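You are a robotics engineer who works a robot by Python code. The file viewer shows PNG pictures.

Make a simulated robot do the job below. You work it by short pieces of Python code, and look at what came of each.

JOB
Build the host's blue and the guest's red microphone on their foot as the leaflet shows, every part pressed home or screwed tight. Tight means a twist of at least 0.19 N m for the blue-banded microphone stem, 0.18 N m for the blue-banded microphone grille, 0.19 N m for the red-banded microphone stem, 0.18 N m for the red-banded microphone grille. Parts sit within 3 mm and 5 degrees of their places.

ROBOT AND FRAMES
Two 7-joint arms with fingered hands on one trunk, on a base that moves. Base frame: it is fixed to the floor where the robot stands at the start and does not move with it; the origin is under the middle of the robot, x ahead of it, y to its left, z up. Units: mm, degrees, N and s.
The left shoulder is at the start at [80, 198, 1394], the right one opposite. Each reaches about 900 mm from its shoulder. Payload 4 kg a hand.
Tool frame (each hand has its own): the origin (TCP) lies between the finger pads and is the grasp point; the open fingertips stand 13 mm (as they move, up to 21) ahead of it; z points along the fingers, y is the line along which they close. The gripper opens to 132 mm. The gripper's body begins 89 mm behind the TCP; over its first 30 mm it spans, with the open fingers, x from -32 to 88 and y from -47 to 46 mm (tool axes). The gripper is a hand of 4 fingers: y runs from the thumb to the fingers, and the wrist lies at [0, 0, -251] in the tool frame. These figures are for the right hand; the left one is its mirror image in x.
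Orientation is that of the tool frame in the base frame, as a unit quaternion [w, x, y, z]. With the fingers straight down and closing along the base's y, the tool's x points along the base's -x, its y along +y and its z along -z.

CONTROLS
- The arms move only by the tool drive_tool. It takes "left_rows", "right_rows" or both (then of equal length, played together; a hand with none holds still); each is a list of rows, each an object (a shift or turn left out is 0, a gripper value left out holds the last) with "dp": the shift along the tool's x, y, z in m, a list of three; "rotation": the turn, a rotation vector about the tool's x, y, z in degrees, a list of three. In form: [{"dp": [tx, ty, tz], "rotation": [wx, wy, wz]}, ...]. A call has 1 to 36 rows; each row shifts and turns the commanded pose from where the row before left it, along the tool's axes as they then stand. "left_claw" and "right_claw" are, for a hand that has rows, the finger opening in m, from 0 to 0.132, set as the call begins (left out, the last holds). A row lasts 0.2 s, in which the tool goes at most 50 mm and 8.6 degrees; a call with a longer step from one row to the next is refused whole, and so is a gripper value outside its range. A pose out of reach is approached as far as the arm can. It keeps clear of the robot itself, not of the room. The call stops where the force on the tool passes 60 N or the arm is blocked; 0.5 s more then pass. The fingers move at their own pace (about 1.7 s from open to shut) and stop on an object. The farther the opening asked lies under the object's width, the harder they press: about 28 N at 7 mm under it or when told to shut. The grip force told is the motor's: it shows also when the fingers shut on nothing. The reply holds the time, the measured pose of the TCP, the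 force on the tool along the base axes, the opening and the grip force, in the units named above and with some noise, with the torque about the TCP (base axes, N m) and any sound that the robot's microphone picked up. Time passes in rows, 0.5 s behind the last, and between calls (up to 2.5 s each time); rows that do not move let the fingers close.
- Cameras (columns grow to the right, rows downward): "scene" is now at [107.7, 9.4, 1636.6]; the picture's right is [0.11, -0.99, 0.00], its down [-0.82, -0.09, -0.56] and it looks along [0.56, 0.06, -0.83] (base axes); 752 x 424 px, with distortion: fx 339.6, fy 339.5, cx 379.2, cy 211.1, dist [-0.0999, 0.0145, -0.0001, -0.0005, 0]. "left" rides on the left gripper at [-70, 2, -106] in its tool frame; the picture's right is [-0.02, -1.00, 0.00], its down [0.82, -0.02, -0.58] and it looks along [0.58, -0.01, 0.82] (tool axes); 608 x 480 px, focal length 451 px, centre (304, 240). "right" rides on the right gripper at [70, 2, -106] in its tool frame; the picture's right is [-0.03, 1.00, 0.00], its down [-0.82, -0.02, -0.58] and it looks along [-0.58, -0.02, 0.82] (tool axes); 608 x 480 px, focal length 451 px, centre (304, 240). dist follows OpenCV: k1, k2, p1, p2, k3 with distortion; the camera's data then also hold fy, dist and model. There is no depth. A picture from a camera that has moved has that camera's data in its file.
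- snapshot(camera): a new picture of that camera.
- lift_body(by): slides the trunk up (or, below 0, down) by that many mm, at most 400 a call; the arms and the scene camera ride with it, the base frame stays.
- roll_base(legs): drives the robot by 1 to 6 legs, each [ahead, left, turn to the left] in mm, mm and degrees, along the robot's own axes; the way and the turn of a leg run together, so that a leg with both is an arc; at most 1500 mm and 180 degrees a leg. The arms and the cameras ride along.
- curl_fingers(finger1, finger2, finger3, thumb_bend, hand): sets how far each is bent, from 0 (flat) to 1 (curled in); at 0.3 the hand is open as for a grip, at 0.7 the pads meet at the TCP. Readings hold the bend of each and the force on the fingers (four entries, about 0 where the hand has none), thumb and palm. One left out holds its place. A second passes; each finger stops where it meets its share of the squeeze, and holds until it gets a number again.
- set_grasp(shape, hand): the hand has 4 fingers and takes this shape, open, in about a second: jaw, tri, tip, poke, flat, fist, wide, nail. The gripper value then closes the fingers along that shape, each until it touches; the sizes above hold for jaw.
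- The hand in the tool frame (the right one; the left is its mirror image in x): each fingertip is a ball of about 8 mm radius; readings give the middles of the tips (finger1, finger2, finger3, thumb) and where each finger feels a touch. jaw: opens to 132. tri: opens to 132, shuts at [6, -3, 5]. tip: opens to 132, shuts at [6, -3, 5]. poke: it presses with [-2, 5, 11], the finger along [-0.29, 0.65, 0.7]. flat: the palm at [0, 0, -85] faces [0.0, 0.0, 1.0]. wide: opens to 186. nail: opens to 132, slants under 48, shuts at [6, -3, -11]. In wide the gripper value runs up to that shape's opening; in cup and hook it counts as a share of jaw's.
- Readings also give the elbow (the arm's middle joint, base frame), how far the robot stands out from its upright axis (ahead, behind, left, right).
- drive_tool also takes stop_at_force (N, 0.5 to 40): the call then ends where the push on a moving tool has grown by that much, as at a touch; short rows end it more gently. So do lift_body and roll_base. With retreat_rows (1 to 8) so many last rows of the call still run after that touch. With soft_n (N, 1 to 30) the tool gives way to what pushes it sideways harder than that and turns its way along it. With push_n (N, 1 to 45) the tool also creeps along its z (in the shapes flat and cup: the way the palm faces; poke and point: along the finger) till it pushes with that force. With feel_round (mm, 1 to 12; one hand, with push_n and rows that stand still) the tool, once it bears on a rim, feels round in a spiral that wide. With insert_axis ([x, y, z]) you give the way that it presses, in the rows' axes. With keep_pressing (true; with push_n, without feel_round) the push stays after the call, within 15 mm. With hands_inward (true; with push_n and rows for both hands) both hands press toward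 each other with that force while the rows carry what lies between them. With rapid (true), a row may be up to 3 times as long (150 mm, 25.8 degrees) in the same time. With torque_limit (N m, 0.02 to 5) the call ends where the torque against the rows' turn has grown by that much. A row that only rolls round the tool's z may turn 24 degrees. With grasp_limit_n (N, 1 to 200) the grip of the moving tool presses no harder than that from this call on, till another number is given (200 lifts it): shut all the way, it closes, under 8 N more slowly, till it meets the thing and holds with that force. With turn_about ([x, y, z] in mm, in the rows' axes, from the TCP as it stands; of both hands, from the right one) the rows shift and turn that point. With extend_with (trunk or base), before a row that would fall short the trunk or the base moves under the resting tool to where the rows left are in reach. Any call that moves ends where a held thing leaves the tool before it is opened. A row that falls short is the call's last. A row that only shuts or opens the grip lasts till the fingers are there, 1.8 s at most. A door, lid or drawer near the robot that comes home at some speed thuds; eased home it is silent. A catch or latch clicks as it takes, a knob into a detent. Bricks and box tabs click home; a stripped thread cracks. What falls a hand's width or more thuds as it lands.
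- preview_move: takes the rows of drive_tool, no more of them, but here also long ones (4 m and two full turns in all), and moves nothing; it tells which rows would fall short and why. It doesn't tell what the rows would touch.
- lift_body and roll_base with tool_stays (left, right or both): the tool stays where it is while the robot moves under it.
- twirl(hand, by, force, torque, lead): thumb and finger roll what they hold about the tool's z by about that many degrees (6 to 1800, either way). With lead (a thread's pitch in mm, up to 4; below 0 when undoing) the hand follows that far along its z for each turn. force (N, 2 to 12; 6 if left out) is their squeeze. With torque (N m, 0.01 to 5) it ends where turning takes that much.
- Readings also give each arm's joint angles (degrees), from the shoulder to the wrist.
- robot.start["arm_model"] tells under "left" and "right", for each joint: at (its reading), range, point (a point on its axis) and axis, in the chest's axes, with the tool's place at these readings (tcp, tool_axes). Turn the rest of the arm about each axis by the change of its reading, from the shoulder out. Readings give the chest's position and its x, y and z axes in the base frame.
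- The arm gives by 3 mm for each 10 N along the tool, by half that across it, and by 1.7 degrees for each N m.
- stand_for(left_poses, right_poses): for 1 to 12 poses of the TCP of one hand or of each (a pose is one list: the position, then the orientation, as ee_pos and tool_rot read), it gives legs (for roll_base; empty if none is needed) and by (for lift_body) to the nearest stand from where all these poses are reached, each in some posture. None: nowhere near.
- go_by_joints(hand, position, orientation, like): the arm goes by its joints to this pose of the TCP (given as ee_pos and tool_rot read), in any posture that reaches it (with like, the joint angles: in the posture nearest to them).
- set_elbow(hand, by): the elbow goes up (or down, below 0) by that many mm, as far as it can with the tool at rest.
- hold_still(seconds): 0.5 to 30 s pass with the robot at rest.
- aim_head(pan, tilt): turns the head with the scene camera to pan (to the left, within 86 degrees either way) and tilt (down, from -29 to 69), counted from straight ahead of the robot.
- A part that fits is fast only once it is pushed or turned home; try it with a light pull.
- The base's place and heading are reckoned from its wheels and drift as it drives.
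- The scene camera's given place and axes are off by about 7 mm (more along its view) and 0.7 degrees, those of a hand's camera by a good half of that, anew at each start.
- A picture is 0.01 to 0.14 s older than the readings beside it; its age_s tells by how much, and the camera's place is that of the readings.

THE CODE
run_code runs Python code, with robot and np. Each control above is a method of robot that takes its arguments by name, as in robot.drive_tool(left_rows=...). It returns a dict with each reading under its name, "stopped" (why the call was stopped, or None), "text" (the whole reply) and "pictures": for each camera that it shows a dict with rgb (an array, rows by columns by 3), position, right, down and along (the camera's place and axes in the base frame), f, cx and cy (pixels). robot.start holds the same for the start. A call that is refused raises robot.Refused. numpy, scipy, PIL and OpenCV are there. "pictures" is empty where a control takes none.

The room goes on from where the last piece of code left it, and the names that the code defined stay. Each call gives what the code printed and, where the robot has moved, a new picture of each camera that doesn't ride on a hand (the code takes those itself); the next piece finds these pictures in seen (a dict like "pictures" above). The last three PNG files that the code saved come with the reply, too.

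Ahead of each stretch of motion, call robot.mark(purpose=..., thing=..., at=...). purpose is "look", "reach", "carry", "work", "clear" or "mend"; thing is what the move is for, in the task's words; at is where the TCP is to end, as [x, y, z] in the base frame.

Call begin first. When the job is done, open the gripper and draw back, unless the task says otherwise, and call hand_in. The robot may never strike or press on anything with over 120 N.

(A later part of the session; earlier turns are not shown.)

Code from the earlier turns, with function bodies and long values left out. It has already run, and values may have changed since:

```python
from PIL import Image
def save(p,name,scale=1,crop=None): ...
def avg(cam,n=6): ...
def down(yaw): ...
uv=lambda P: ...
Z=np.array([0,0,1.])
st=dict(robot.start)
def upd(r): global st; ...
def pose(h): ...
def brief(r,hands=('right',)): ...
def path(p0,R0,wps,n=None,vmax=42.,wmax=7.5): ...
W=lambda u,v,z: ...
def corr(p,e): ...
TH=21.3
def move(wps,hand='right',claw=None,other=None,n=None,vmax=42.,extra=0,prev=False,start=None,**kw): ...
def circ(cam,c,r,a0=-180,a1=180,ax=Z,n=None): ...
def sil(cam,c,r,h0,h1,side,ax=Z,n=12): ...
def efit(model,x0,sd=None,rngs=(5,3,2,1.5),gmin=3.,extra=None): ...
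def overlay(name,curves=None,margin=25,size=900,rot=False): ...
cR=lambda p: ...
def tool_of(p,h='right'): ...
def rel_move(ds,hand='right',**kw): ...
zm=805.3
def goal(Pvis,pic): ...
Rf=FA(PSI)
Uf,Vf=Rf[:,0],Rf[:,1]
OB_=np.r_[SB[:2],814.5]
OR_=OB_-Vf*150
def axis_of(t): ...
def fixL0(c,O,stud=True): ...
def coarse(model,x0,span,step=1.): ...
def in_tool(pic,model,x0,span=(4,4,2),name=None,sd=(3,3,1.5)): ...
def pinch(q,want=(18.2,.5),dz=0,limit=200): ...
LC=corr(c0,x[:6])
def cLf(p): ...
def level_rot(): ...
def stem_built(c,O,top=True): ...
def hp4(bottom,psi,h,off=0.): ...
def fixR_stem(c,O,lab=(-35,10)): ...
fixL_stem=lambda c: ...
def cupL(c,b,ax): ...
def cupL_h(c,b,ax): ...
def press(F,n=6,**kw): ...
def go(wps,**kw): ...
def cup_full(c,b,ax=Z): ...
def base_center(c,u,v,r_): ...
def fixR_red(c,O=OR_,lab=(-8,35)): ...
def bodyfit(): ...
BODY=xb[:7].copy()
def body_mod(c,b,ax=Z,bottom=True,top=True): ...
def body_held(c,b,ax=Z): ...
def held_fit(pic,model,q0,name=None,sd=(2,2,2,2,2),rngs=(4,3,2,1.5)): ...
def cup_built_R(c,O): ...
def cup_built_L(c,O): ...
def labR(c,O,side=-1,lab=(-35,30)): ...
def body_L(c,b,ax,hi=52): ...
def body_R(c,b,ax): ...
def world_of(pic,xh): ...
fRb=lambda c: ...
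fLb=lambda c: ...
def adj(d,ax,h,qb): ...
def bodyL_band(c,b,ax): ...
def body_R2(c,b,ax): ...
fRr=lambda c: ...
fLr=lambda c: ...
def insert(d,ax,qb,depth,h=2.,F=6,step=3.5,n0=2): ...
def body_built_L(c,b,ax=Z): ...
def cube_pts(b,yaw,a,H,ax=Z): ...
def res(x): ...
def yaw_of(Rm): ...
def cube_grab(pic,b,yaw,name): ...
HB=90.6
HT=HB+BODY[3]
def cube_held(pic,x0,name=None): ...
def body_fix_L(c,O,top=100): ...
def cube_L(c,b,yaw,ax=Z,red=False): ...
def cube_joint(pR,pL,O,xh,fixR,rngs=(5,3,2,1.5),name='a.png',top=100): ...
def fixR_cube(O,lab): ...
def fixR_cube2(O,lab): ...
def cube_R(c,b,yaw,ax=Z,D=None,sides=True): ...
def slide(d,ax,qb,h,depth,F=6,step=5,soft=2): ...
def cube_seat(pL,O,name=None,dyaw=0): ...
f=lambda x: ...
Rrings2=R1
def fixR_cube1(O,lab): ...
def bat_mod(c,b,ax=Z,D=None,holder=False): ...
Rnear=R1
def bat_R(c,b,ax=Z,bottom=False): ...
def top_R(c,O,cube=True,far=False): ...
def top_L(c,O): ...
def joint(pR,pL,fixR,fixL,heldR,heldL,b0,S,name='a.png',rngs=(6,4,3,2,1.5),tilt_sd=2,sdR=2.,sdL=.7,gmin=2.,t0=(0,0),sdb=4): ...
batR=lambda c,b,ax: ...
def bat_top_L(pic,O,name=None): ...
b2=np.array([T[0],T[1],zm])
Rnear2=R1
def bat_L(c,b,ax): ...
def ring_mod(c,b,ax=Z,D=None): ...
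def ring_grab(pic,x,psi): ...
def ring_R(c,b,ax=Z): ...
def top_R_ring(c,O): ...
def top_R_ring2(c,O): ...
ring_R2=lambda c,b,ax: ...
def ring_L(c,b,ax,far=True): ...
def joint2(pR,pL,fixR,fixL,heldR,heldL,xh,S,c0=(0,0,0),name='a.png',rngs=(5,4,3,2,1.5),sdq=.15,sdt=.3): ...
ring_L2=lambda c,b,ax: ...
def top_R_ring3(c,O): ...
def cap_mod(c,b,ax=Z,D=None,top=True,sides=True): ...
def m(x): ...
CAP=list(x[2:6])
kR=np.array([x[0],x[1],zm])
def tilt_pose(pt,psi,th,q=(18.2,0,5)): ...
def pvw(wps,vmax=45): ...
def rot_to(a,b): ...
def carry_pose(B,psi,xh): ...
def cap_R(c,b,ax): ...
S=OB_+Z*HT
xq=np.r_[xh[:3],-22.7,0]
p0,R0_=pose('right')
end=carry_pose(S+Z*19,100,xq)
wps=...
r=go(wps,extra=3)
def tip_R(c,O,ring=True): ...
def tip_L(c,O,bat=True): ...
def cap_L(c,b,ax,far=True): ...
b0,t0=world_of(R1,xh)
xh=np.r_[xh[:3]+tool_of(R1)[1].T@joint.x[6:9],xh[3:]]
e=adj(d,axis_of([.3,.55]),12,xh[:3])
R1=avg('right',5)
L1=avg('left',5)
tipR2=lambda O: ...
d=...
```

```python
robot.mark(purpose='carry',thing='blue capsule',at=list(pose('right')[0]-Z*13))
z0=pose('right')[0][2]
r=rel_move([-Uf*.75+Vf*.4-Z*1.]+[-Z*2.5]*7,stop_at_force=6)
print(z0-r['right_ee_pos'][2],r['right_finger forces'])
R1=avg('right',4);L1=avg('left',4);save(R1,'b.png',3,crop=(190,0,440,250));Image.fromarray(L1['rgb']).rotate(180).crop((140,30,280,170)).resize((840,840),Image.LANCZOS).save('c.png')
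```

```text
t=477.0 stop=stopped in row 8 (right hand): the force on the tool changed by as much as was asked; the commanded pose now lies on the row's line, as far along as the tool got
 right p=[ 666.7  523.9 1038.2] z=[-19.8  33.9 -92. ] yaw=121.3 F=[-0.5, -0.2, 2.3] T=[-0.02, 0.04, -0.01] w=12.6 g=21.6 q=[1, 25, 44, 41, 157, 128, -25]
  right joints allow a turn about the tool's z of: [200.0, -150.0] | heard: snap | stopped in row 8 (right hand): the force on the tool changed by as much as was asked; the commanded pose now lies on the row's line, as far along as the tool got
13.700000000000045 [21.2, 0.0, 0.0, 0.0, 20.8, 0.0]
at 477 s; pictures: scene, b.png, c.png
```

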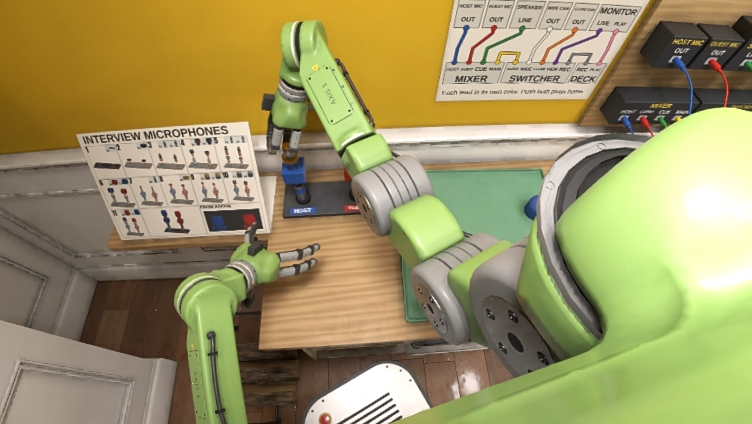

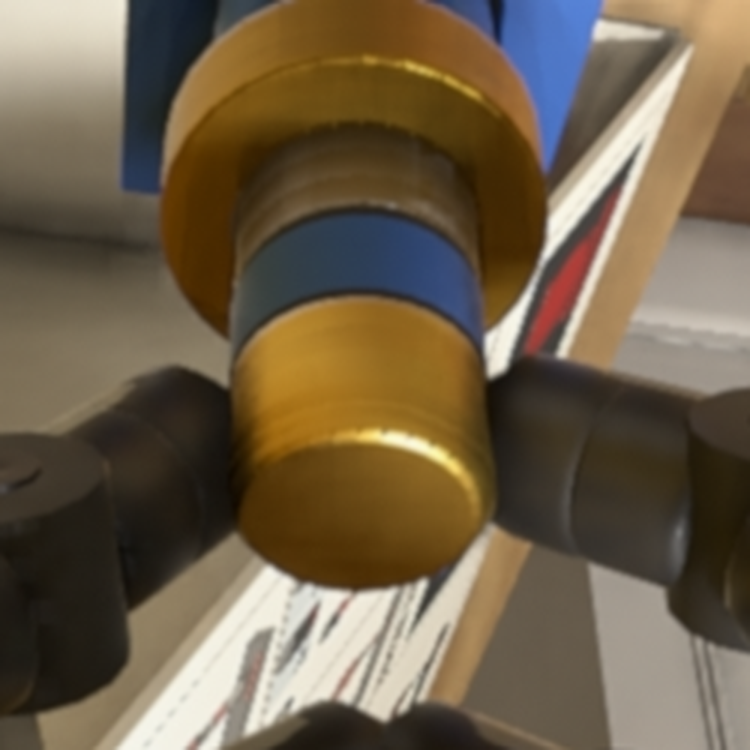

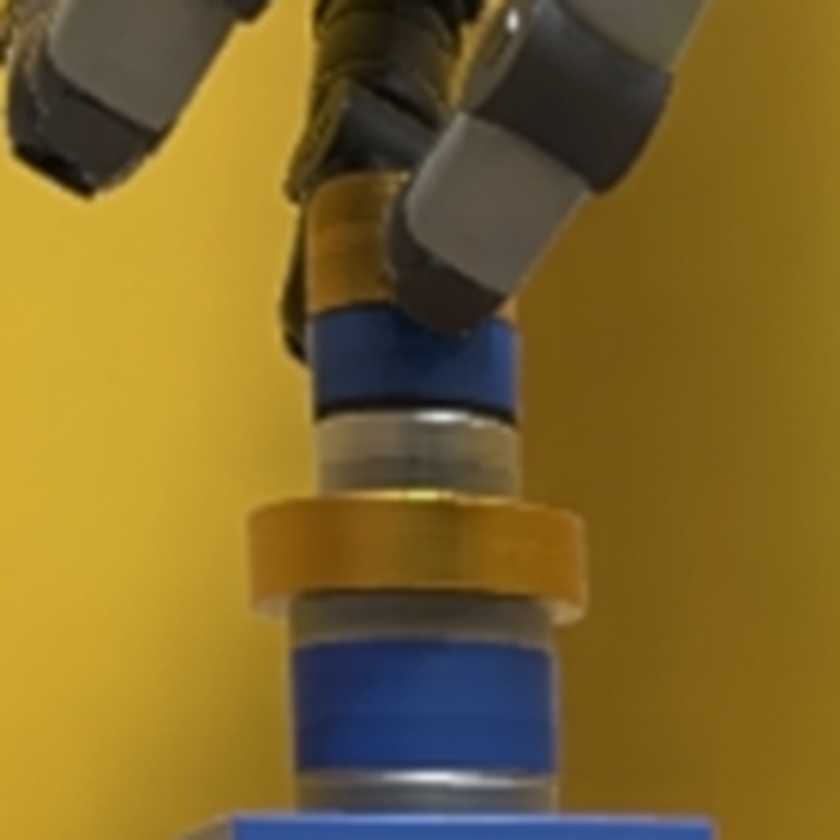

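```python
c1,c2,c3=cR(Rnear),cR(Rnear2),cR(Rrings2)
def gril_mod(c,b,ax=Z,D=None,bottom=True):
    r,hb,hm=D if D is not None else GRIL
    o=[(c,circ(c,b+ax*hb,r,-60,60,ax=ax)),(c,circ(c,b+ax*hm,r,-60,60,ax=ax))]+[(c,sil(c,b,r,2,hm-1,s,ax=ax)) for s in(1,-1)]
    if bottom: o+=[(c,circ(c,b,r,-60,60,ax=ax))]
    return o
gB=W(488,-81,zm)
f=lambda x:gril_mod(c1,np.r_[x[:2],zm],D=x[2:5])
x=coarse(f,np.r_[gB[:2],21,9,35],(5,5,1,2,3));x=efit(f,x,sd=[3,3,2,2,3],rngs=(3,2,1.5),gmin=2);print(x,uv(np.r_[x[:2],zm]),efit.q);overlay('a.png',size=600)
GRIL=list(x[2:5]);gB=np.r_[x[:2],zm]
fR=W(575.9,-120.2,zm)
def foam_mod(c,b,ax=Z,D=None):
    r,hc=D if D is not None else FOAM
    return [(c,circ(c,b,r,-55,55,ax=ax)),(c,circ(c,b+ax*hc,r,-60,60,ax=ax))]+[(c,sil(c,b,r,15,hc-1,s,ax=ax)) for s in(1,-1)]
f=lambda x:foam_mod(c2,np.r_[x[:2],zm],D=x[2:4])
x=coarse(f,np.r_[fR[:2],28.5,36],(4,4,1,6));x=efit(f,x,sd=[3,3,2,3],rngs=(3,2,1.5),gmin=1);print(x,uv(np.r_[x[:2],zm]),efit.q);overlay('b.png',size=600)
FOAM=list(x[2:4]);fR=np.r_[x[:2],zm]
p0,R0_=pose('right')
for ps,qx,th in((55,-18.2,0),(55,-18.2,5),(235,18.2,0),(235,18.2,-5),(50,-18.2,0)):
    mid=(ps+100)/2
    wps=[(p0+Z*35,R0_),(W(760,90,1075),down(TH+(mid+100)/2)),(W(715,-110,975),down(TH+mid)),tilt_pose(kR+W(70,-75,95),ps,th,(qx,0,5)),tilt_pose(kR+W(10,-25,50),ps,th,(qx,0,5)),tilt_pose(kR+Z*38,ps,th,(qx,0,5)),tilt_pose(kR+Z*17,ps,th,(qx,0,5))]
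    print(ps,qx,th,len(path(p0,R0_,wps,vmax=45)),pvw(wps))
```

```text
[489.45 100.21  20.41   6.    34.28] [492.42 -84.43 805.3 ] n=74/75 med=0.22 in=0.82
[579.19  97.28  28.55  37.4 ] [ 574.96 -119.75  805.3 ] n=51/56 med=0.10 in=0.96
55 -18.2 0 22 right hand would fall short: row 21 (row 21: the arm would meet the robot's body; short by 19.0 mm and 0.0 degrees; another posture of the arm reaches the last pose; with extend_with the robot looks for a place from which the rows are in reach)
55 -18.2 5 22 every row is in reach
235 18.2 0 27 right hand would fall short: row 18, 19, 20, 21, 22, 23, 24, 25 (row 18: the arm would meet the robot's body; short by 14.0 mm and 4.0 degrees; another posture of the arm reaches the last pose; with extend_with the robot looks for a place from which the rows a
235 18.2 -5 27 right hand would fall short: row 18, 19, 20, 21, 22, 23, 24, 25, 26 (row 18: the arm would meet the robot's body; short by 14.0 mm and 4.0 degrees; another posture of the arm reaches the last pose; with extend_with the robot looks for a place from which the ro
50 -18.2 0 22 right hand would fall short: row 21 (row 21: the arm would meet the robot's body; short by 19.0 mm and 0.0 degrees; another posture of the arm reaches the last pose; with extend_with the robot looks for a place from which the rows are in reach)
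at 477 s; pictures: scene, a.png, b.png
```

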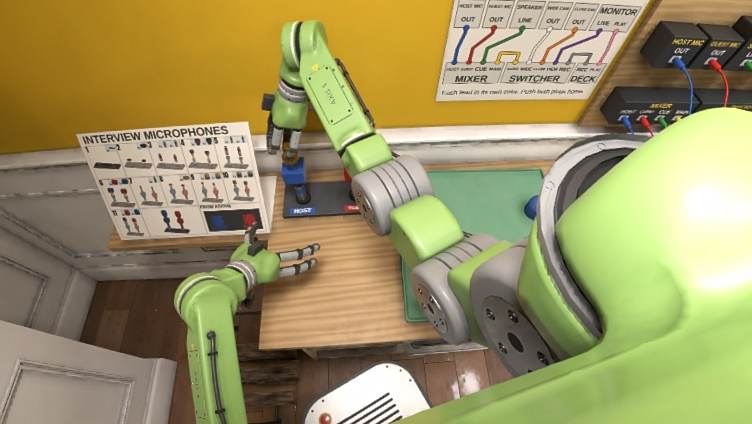

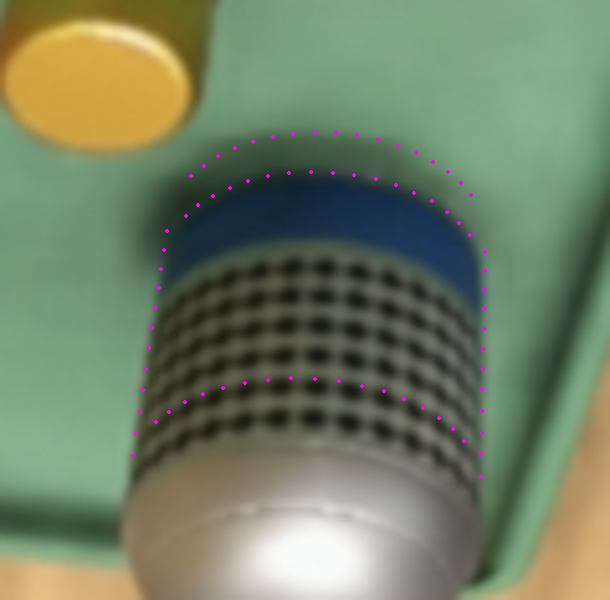

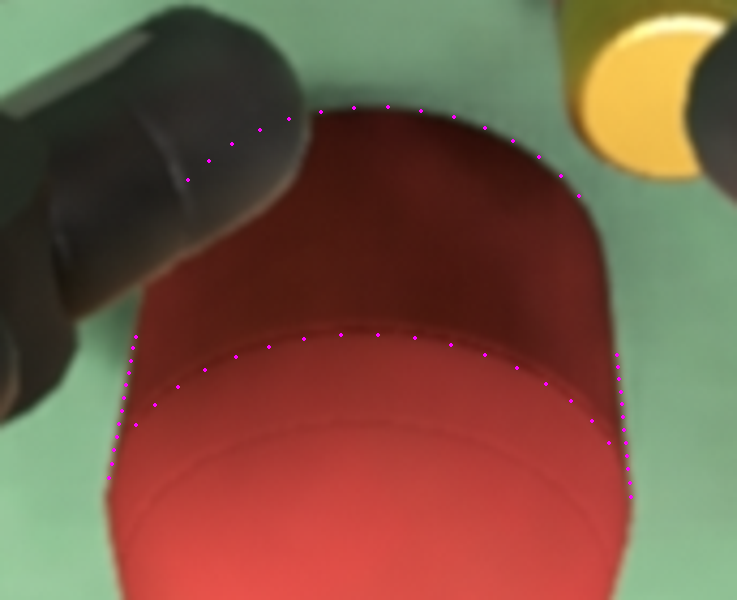

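```python
gB=W(491.3,-79.5,zm)
robot.mark(purpose='clear',thing='blue capsule',at=list(pose('right')[0]+Z*40))
r=rel_move([Z*0]*3,claw=33,grasp_limit_n=200)
print(st['trunk travel left (down, up)'])
r=upd(robot.lift_body(by=40,tool_stays='left'));brief(r,('left','right'));print(st['trunk travel left (down, up)'])
L1=avg('left',5);Image.fromarray(L1['rgb']).rotate(180).resize((1216,960),Image.LANCZOS).save('b.png')
ext=lambda c:tip_L(c,OB_,False)+tip_L(c,OR_,False)+cup_built_L(c,OB_)[:1]+cup_built_L(c,OR_)[:1]
def recal(pic,extra=ext):
    global LC
    c0=cLf(pic)
    f=lambda c:fixL0(c,OR_,False)+stem_built(c,OB_)+stem_built(c,OR_)+extra(c)
    x=coarse(lambda x:f(corr(c0,x)),np.zeros(6),(2,3,4))
    x=efit(lambda x:f(corr(c0,x)),x,sd=[2,2,2,.3,.3,.3],rngs=(4,3,2,1.5,1.2),gmin=2);print('recal',x,efit.q);LC=corr(c0,x)
recal(L1);overlay('a.png')
```

```text
t=478.7 stop=None
 right p=[ 667.3  523.7 1037.7] z=[-19.8  33.9 -92. ] yaw=121.3 F=[-0.8, 0.5, -0.4] T=[0.01, -0.01, -0.01] w=34.3 g=0.1 q=[1, 24, 44, 41, 157, 128, -25]
  right joints allow a turn about the tool's z of: [200.0, -150.0]
[-793.0, 47.0]
t=480.0 stop=None
 left p=[486.9 457.6 931.2] z=[ 75.2  -3.  -65.9] yaw=175.1 F=[-0.6, -0.3, 0.7] T=[0.01, 0.01, 0.01] w=131.9 g=0.0 q=[-17, -9, -3, 111, 46, -68, -111]
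 right p=[ 666.5  525.6 1077.9] z=[-19.8  33.9 -92. ] yaw=121.3 F=[0.2, -0.4, 0.3] T=[-0.01, 0.03, -0.01] w=34.4 g=0.0 q=[1, 24, 44, 41, 157, 128, -25]
[-833.0, 7.0]
recal [ 1.7  -0.79  0.42  0.02 -0.21 -0.12] n=366/372 med=0.17 in=0.93
at 480 s; pictures: scene, b.png, a.png
```

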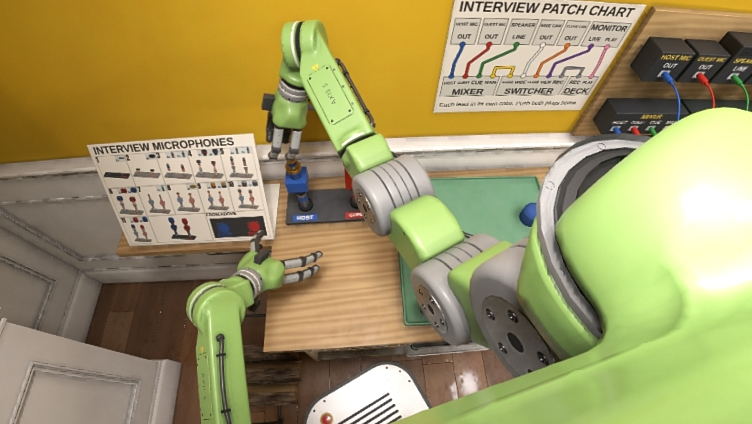

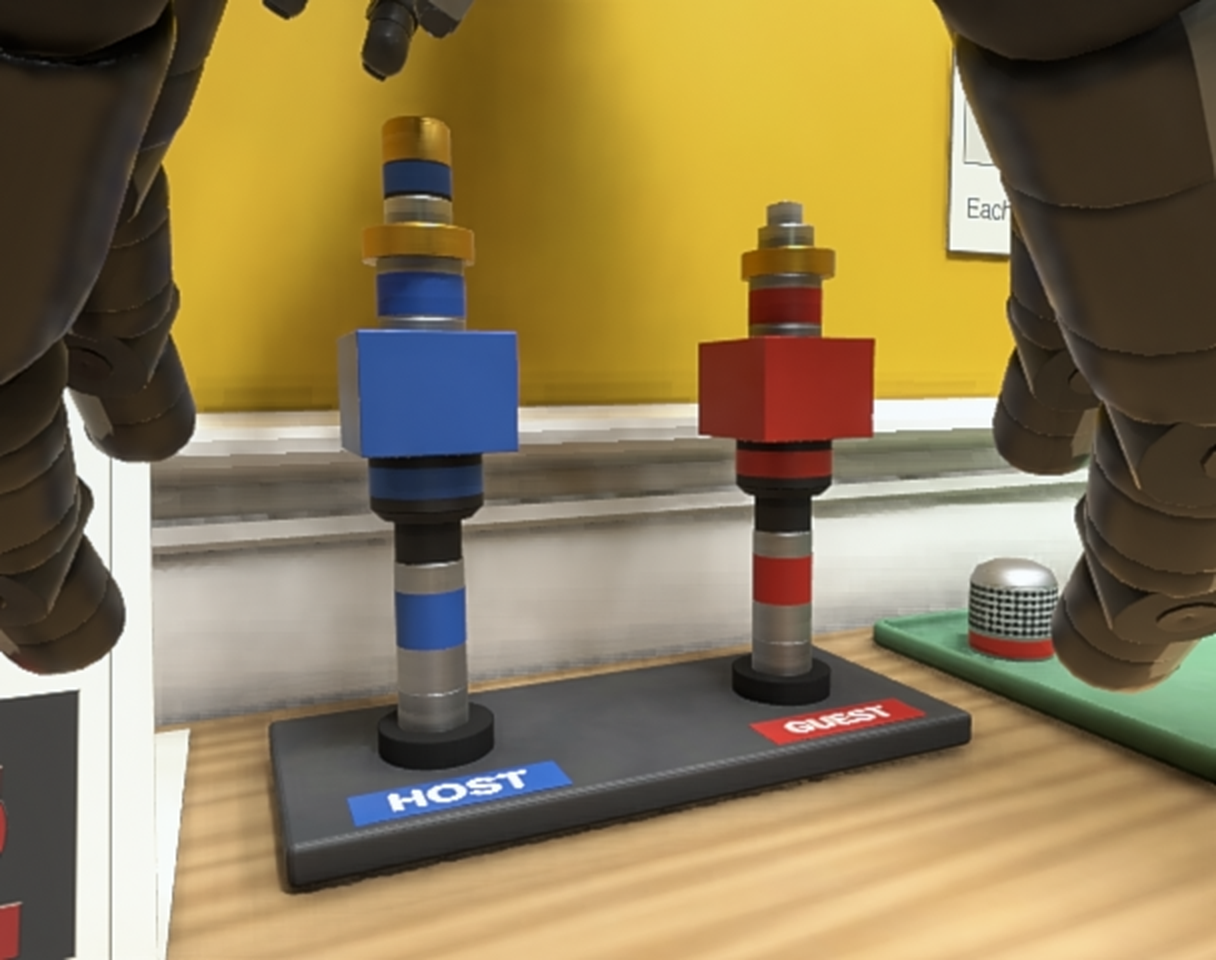

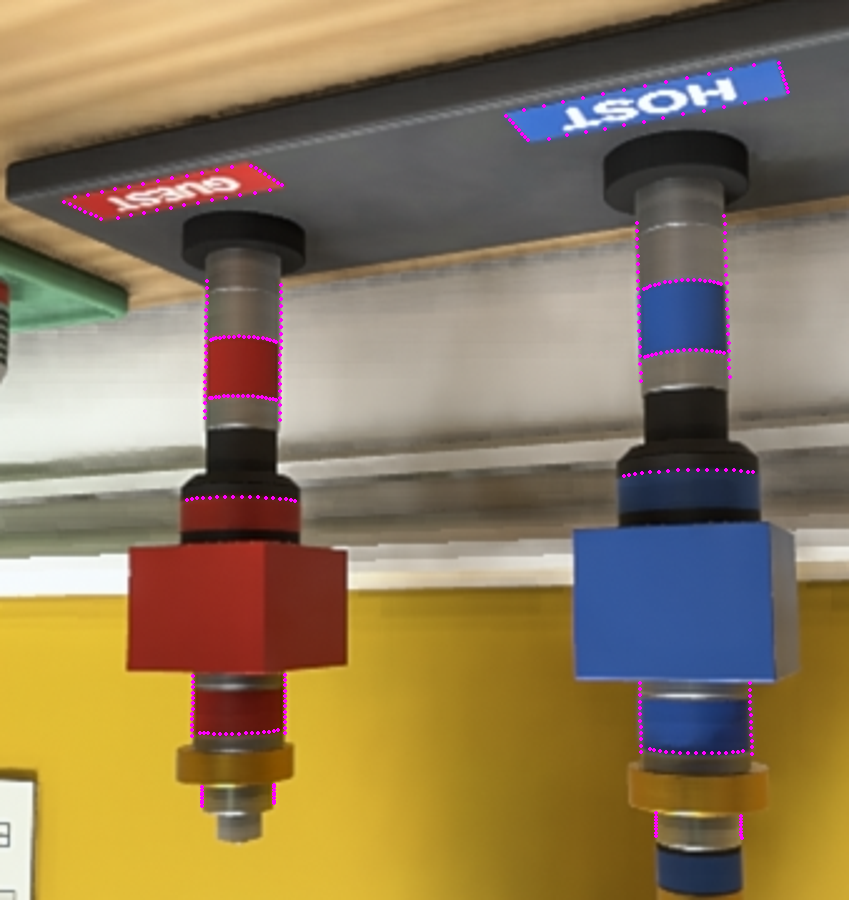

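```python
def hand_pts(w):
    P=[];t=w/2+8
    for sx in(1,-1):
        for sy in(1,-1):
            A=np.array([[t,5],[t+14-(w-28)*.03,-8],[t+26-(w-28)*.2,-40],[t+20-(w-28)*.35,-85]])
            for a,b in zip(A[:-1],A[1:]):
                for s in np.linspace(0,1,6):
                    y,z=a+(b-a)*s
                    for dx in(-2,2): P.append([sx*18+dx,sy*y,z,8.7])
    for z in(-98,-110,-125):
        for x_ in(50,65,80): 
            for y in(-10,10): P.append([x_,y,z,10])
    return np.array(P)
def gap(wps,w,obs,vmax=10,start=None):
    p0,R0_=start or pose('right');H=hand_pts(w);out={}
    for p,Rm in path(p0,R0_,wps,vmax=vmax):
        Q=p+H[:,:3]@Rm.T
        for nm,(b,r_,h) in obs.items():
            dr=np.linalg.norm(Q[:,:2]-b[:2],axis=1)-r_;dz=Q[:,2]-b[2]-h
            g=(np.where((dr>0)&(dz>0),np.hypot(dr,dz),np.maximum(dr,dz))-H[:,3]).min();out[nm]=min(out.get(nm,1e9),round(g,1))
    return out
OBS={'foamR':(fR,28.6,56),'grilB':(gB,21,44),'holder':(b2,14,14),'micR':(OR_,37,150),'tipR':(OR_,19,220),'tipB':(OB_,19,222)}
PS,TT,Q=59,4,(-18.2,0,5);p0,R0_=pose('right')
wps=[(W(770,150,1075),down(TH+92)),(W(725,-100,985),down(TH+72)),tilt_pose(kR+W(70,-85,100),PS,TT,Q),tilt_pose(kR+W(6,-22,56),PS,TT,Q),tilt_pose(kR+W(-2,-3,46),PS,TT,Q)]
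full=wps+[tilt_pose(kR+Z*17,PS,TT,Q)]
print(pvw(full),gap(full,33,OBS))
```

```text
every row is in reach {'foamR': np.float64(6.1), 'grilB': np.float64(8.5), 'holder': np.float64(9.7), 'micR': np.float64(63.8), 'tipR': np.float64(15.2), 'tipB': np.float64(20.7)}
at 480 s; pictures: scene
```

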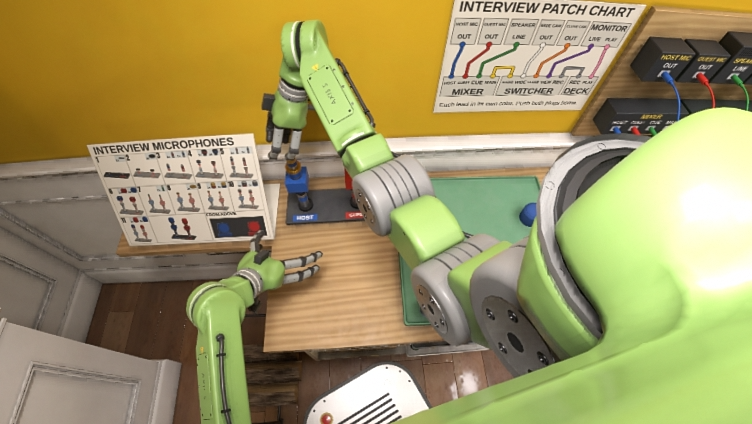

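```python
wps[-1]=tilt_pose(kR+W(-3,-5,48),PS,TT,Q);wps[-2]=tilt_pose(kR+W(4,-26,58),PS,TT,Q)
robot.mark(purpose='reach',thing='red capsule',at=list(wps[-1][0]))
go(wps,extra=2,vmax=38)
R1=avg('right',4);save(R1,'b.png',1.5)
q,x=in_tool(R1,cap_mod,kR,span=(6,6,3),name='a.png')
```

```text
t=485.3 stop=None
 right p=[533.7  32.1 857.3] z=[  1.4   7.  -99.7] yaw=80.8 F=[-0.3, -0.4, -0.2] T=[-0.01, 0.07, 0.02] w=34.4 g=0.1 q=[58, -52, 49, 92, 150, 108, -37]
  right joints allow a turn about the tool's z of: [210.0, -130.0]
seen at [538.17  58.45 804.62] in tool [-23.88   1.55  54.36] n=76/76 med=0.12 in=0.93
at 485 s; pictures: scene, b.png, a.png
```

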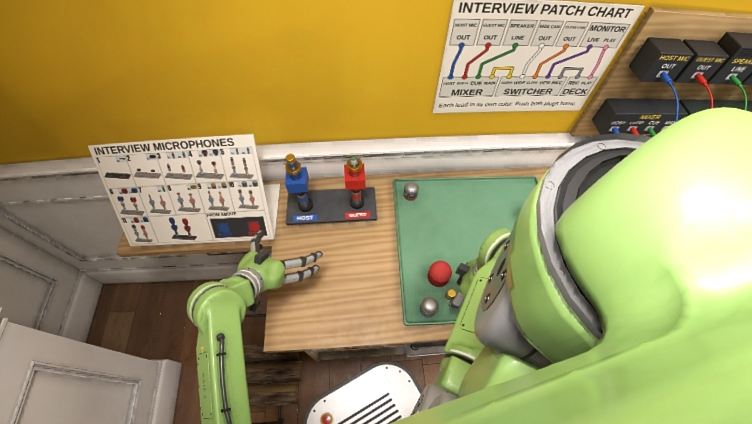

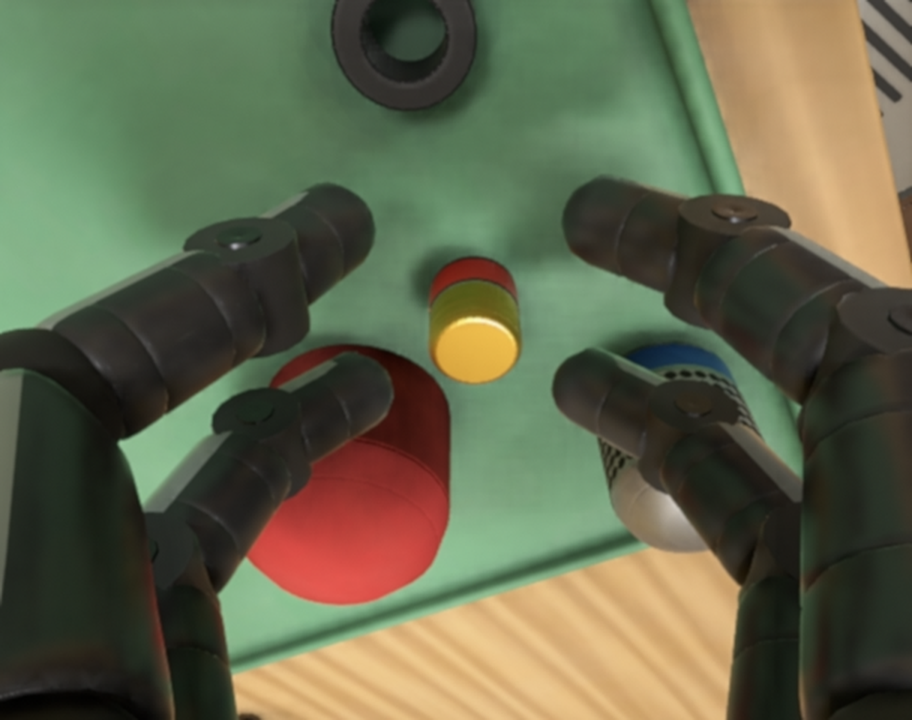

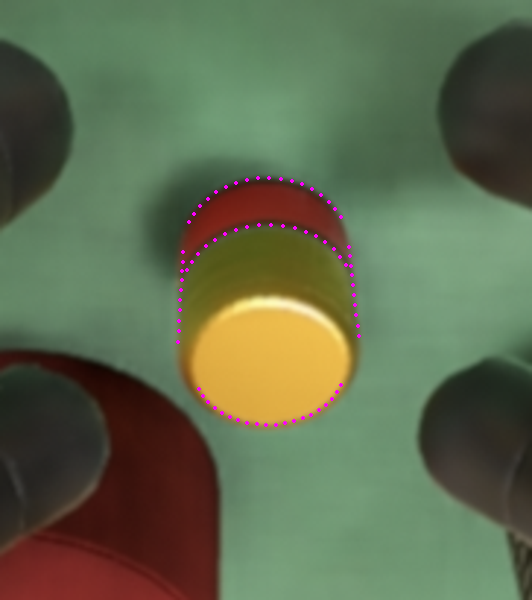

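```python
Rnear3=R1
e=tilt_pose(x+Z*18,PS,TT,(-17.8,.5,5));tgt=goal(e[0],R1)
robot.mark(purpose='reach',thing='red capsule',at=list(tgt))
go([(tgt+Z*20,e[1]),(tgt,e[1])],vmax=9,extra=1,stop_at_force=3)
R1=avg('right',4);save(R1,'b.png',1.5)
q,x=in_tool(R1,cap_mod,x,span=(3,3,2),name='a.png')
tp,tR=tool_of(R1);qq=tR.T@(x+Z*18-tp);print('grip point in tool',qq)
```

```text
t=487.0 stop=None
 right p=[533.9  42.7 827.5] z=[  1.    6.6 -99.8] yaw=79.8 F=[0.0, 1.0, -0.1] T=[-0.03, -0.04, 0.01] w=34.4 g=0.0 q=[54, -49, 44, 89, 152, 102, -30]
  right joints allow a turn about the tool's z of: [200.0, -70.0]
seen at [536.3   58.27 804.82] in tool [-14.95   1.27  22.7 ] n=75/76 med=0.15 in=0.92
grip point in tool [-16.17   1.28   4.74]
at 487 s; pictures: scene, b.png, a.png
```

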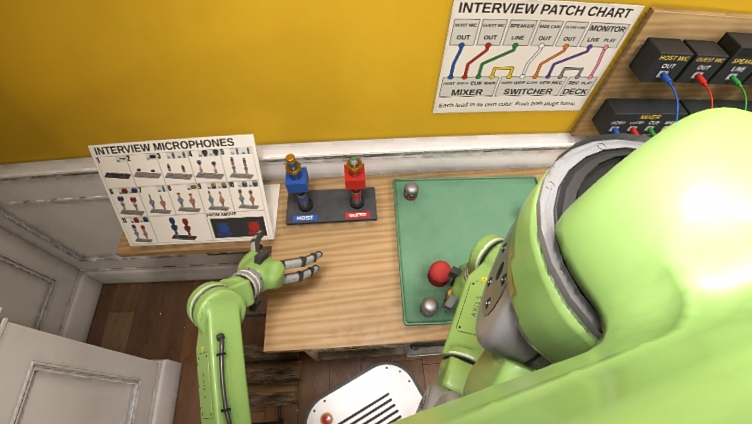

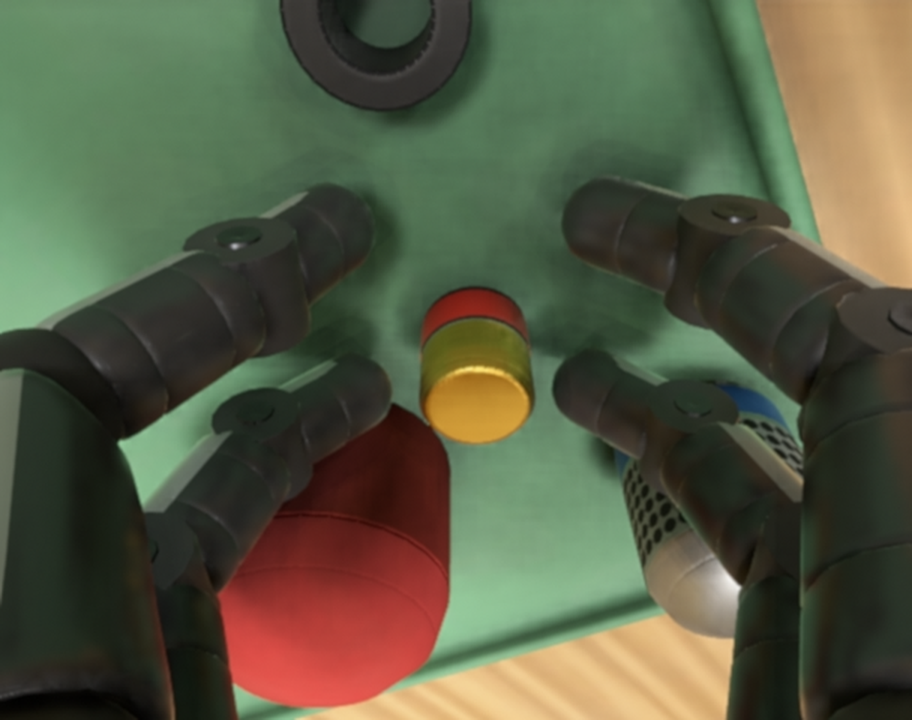

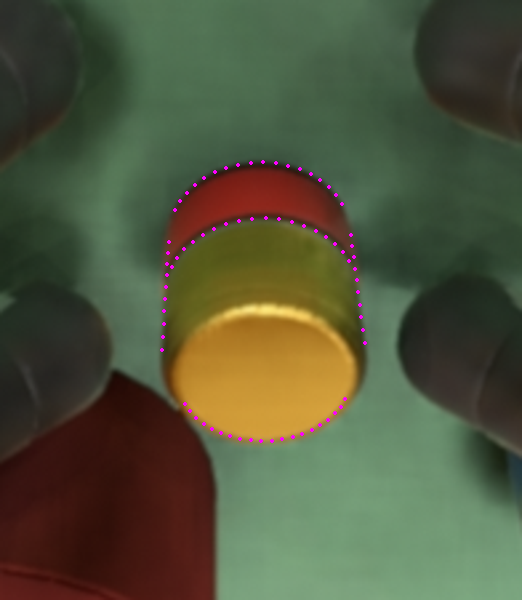

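```python
r=pinch(qq,want=(-17.8,.7),limit=22)
R2=avg('right',4);save(R2,'b.png',1.5)
xh=held_fit(R2,cap_R,[-16.5,.7,22.5,-3.8,0],'a.png',sd=(2,2,1,2,2))
```

```text
t=488.9 stop=None
 right p=[532.8  41.5 826.2] z=[  1.    6.6 -99.8] yaw=79.8 F=[0.1, -0.5, 0.0] T=[-0.02, -0.02, -0.01] w=5.0 g=22.2 q=[55, -49, 44, 89, 152, 101, -30]
  right joints allow a turn about the tool's z of: [200.0, -90.0]
  ff [0.1, 5.1, 5.1, 0.0, 0.1, 0.0] [[17.8, 5.2, 4.4], [-17.5, 19.3, 4.7], [-18.2, -14.7, 4.3], [17.8, -7.2, 5.6]]
held: bottom in tool [-17.3    1.54  21.73] lean of top to tool x,y [0.18 0.58] n=47/50 med=0.17 in=0.94
at 489 s; pictures: scene, b.png, a.png
```

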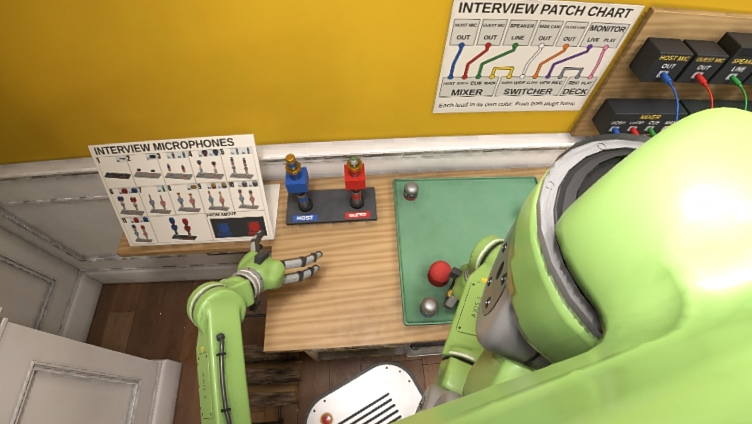

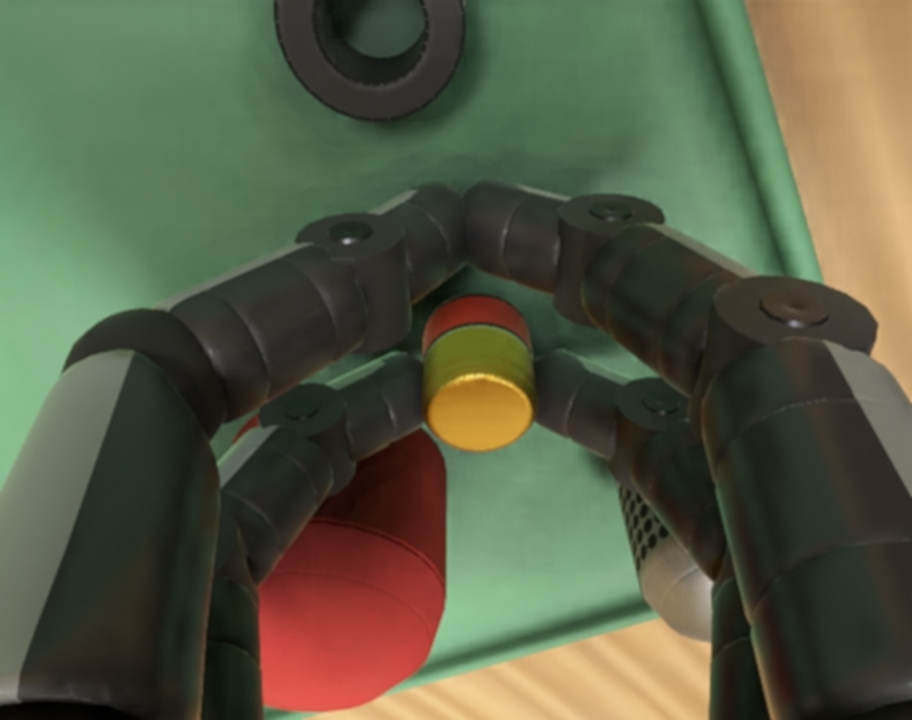

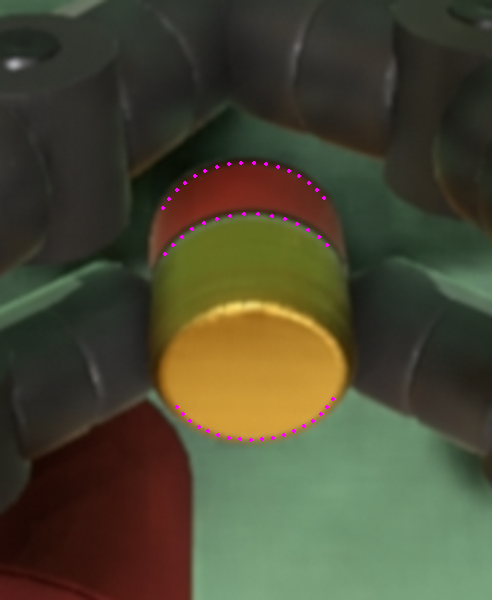

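```python
S=OR_+Z*HT;xq=np.r_[-16.8,1.5,21.8,-3.5,0];p0,R0_=pose('right')
end=carry_pose(S+Z*19,55,xq)
wps=[(p0+Z*4,R0_),(p0+Z*26+W(-2,-4,0),R0_),carry_pose(kR+W(4,-28,44),PS,xq),carry_pose(kR+W(75,-85,85),PS,xq),carry_pose(W(735,-90,985),57,xq),carry_pose(W(785,25,1040),55,xq),carry_pose(S+Z*31-Vf*8-Uf*5,55,xq),end]
OBS2={k:v for k,v in OBS.items() if k!='tipR'};OBS2['tipR']=(OR_,12,204)
print(pvw(wps+[carry_pose(S-Z*3,55,xq)]),gap(wps,20,OBS2))
robot.mark(purpose='carry',thing='red capsule',at=list(end[0]))
r=rel_move([Z*0,Z*0,Z*3,Z*7],claw=0);print(r['right_finger forces'])
r=go(wps[1:],extra=3);print(r['right_finger forces'])
R1=avg('right',5);L1=avg('left',5);save(R1,'b.png',4,crop=(220,110,420,320));Image.fromarray(L1['rgb']).rotate(180).crop((330,40,460,180)).resize((780,840),Image.LANCZOS).save('c.png')
xh=held_fit(R1,cap_R,xq,sd=(1,1,1,.5,1))
```

```text
every row is in reach {'foamR': np.float64(6.6), 'grilB': np.float64(10.6), 'holder': np.float64(9.0), 'micR': np.float64(68.1), 'tipB': np.float64(107.9), 'tipR': np.float64(16.6)}
t=490.4 stop=None
 right p=[532.2  42.2 835.4] z=[  1.3   6.6 -99.8] yaw=79.8 F=[0.0, 0.1, 0.3] T=[-0.04, 0.02, 0.0] w=6.2 g=21.9 q=[54, -50, 45, 90, 152, 103, -31]
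  right joints allow a turn about the tool's z of: [200.0, -60.0]
[0.0, 18.2, 19.0, 0.1, 0.1, 0.1]
t=495.1 stop=None
 right p=[ 727.9  352.4 1048.2] z=[  1.    6.4 -99.8] yaw=76.5 F=[-0.7, 1.0, 0.0] T=[0.0, 0.0, 0.0] w=6.2 g=21.9 q=[10, 7, 54, 53, 125, 145, -7]
  right joints allow a turn about the tool's z of: [190.0, -180.0]
[0.0, 18.1, 18.8, 0.0, 0.1, 0.0]
held: bottom in tool [-15.17   1.4   20.71] lean of top to tool x,y [-3.36  0.83] n=46/50 med=0.10 in=0.93
at 503 s; pictures: scene, b.png, c.png
```

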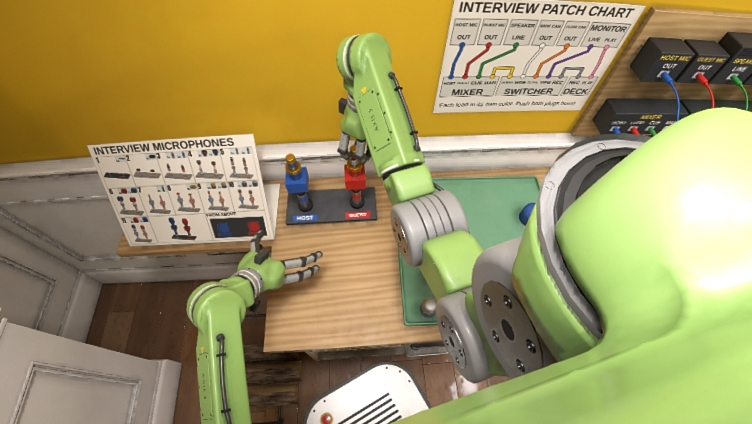

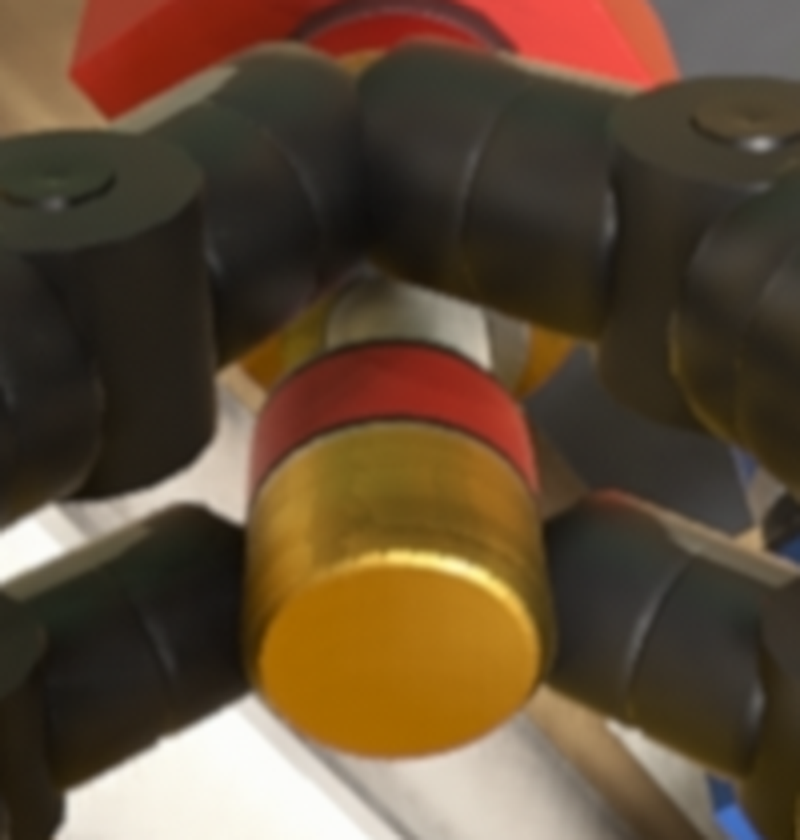

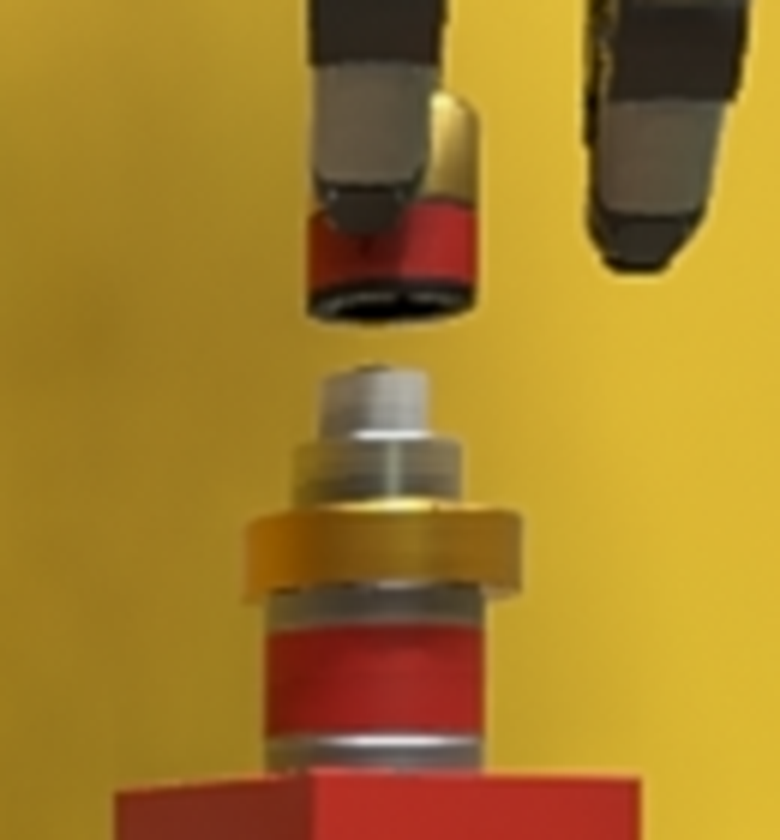

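```python
def tip_R3(c,O):
    rn=BODY[1];t=O+Z*HT
    return [(c,sil(c,t,7.05,.8,7,s,n=8)) for s in(1,-1)]+[(c,circ(c,t,rn,s*85,s*125)) for s in(1,-1)]+[(c,circ(c,t-Z*10.2,19.1,s*125,s*145)) for s in(1,-1)]+[(c,circ(c,O+Z*(HB+BODY[5]),BODY[0],-35,35))]
def cap_R2(c,b,ax): return cap_R(c,b,ax)+[(c,sil(c,b,CAP[0],1,12,s,ax=ax,n=8)) for s in(1,-1)]
def cap_L2(c,b,ax,far=True):
    r_,H,hb,rt=CAP
    o=[(c,sil(c,b,r_,1,10,s,ax=ax,n=10)) for s in(1,-1)]+[(c,circ(c,b+ax*hb,r_,25,75,ax=ax)),(c,sil(c,b,r_,12,22,1,ax=ax,n=10))]
    if far: o+=[(c,circ(c,b,r_-.3,110,250,ax=ax))]
    return o
xh=held_fit(R1,cap_R2,xh,sd=(1,1,1,.5,1))
d,ax=joint2(R1,L1,lambda c:tip_R3(c,OR_),lambda c:tip_L(c,OR_),cap_R2,cap_L2,xh,S,c0=(0,0,-1),rngs=(3,2,1.5),sdq=.5,sdt=1)
```

```text
held: bottom in tool [-15.18   1.36  20.69] lean of top to tool x,y [-3.29  0.93] n=62/66 med=0.13 in=0.84
camR [ 0.45 -0.11 -1.09] camL [ 0.02 -0.28 -0.14] slip [-0.07 -0.11  0.08] | held rel. (u,v,z): [ 1.11 -2.88 19.26] tilt [-0.4   0.04] n=236/248 med=0.19 in=0.81
at 503 s; pictures: a.png
```

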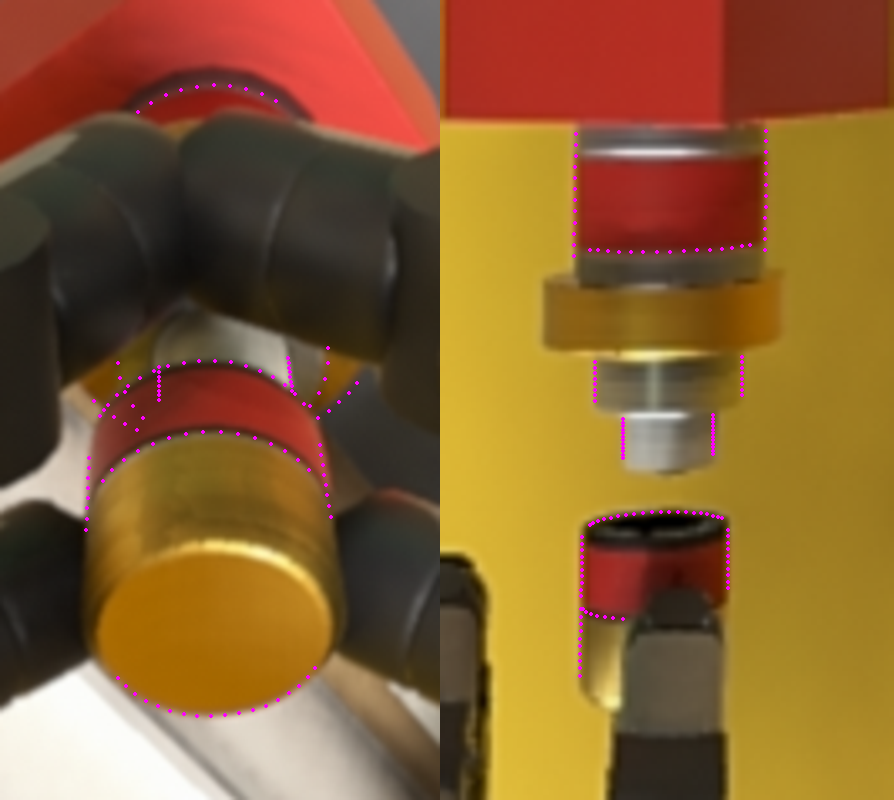

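```python
e=adj(d-Rf@[.2,-.1,0],ax,12.5,xh[:3])
robot.mark(purpose='carry',thing='red capsule',at=list(e[0]))
move([e],n=3,extra=2)
R1=avg('right',5);L1=avg('left',5)
def tip_R4(c,O):
    rn=BODY[1];t=O+Z*HT
    return [(c,circ(c,t,7.2,s*35,s*60,n=6)) for s in(1,-1)]+[(c,circ(c,t,rn,s*75,s*100)) for s in(1,-1)]+[(c,circ(c,t-Z*10.2,19.1,s*110,s*125)) for s in(1,-1)]+[(c,circ(c,O+Z*(HB+BODY[5]),BODY[0],-35,35))]
d,ax=joint2(R1,L1,lambda c:tip_R4(c,OR_),lambda c:tip_L(c,OR_),cap_R2,lambda c,b,ax:cap_L2(c,b,ax,False),xh,S,c0=(0,0,-1),rngs=(3,2,1.5),sdq=.3,sdt=.5)
save(R1,'b.png',8,crop=(255,150,375,250))
```

```text
t=505.0 stop=None
 right p=[ 724.7  355.6 1042.2] z=[  0.1   6.  -99.8] yaw=76.5 F=[0.1, 0.7, -0.8] T=[0.02, 0.02, -0.01] w=6.2 g=21.7 q=[10, 7, 53, 53, 126, 144, -6]
  right joints allow a turn about the tool's z of: [190.0, -180.0]
camR [ 1.76 -0.62  0.02] camL [ 0.02 -0.34 -0.18] slip [-0.  0.  0.] | held rel. (u,v,z): [-0.75  0.15 13.81] tilt [-0.16 -0.06] n=218/224 med=0.16 in=0.84
at 512 s; pictures: scene, a.png, b.png
```

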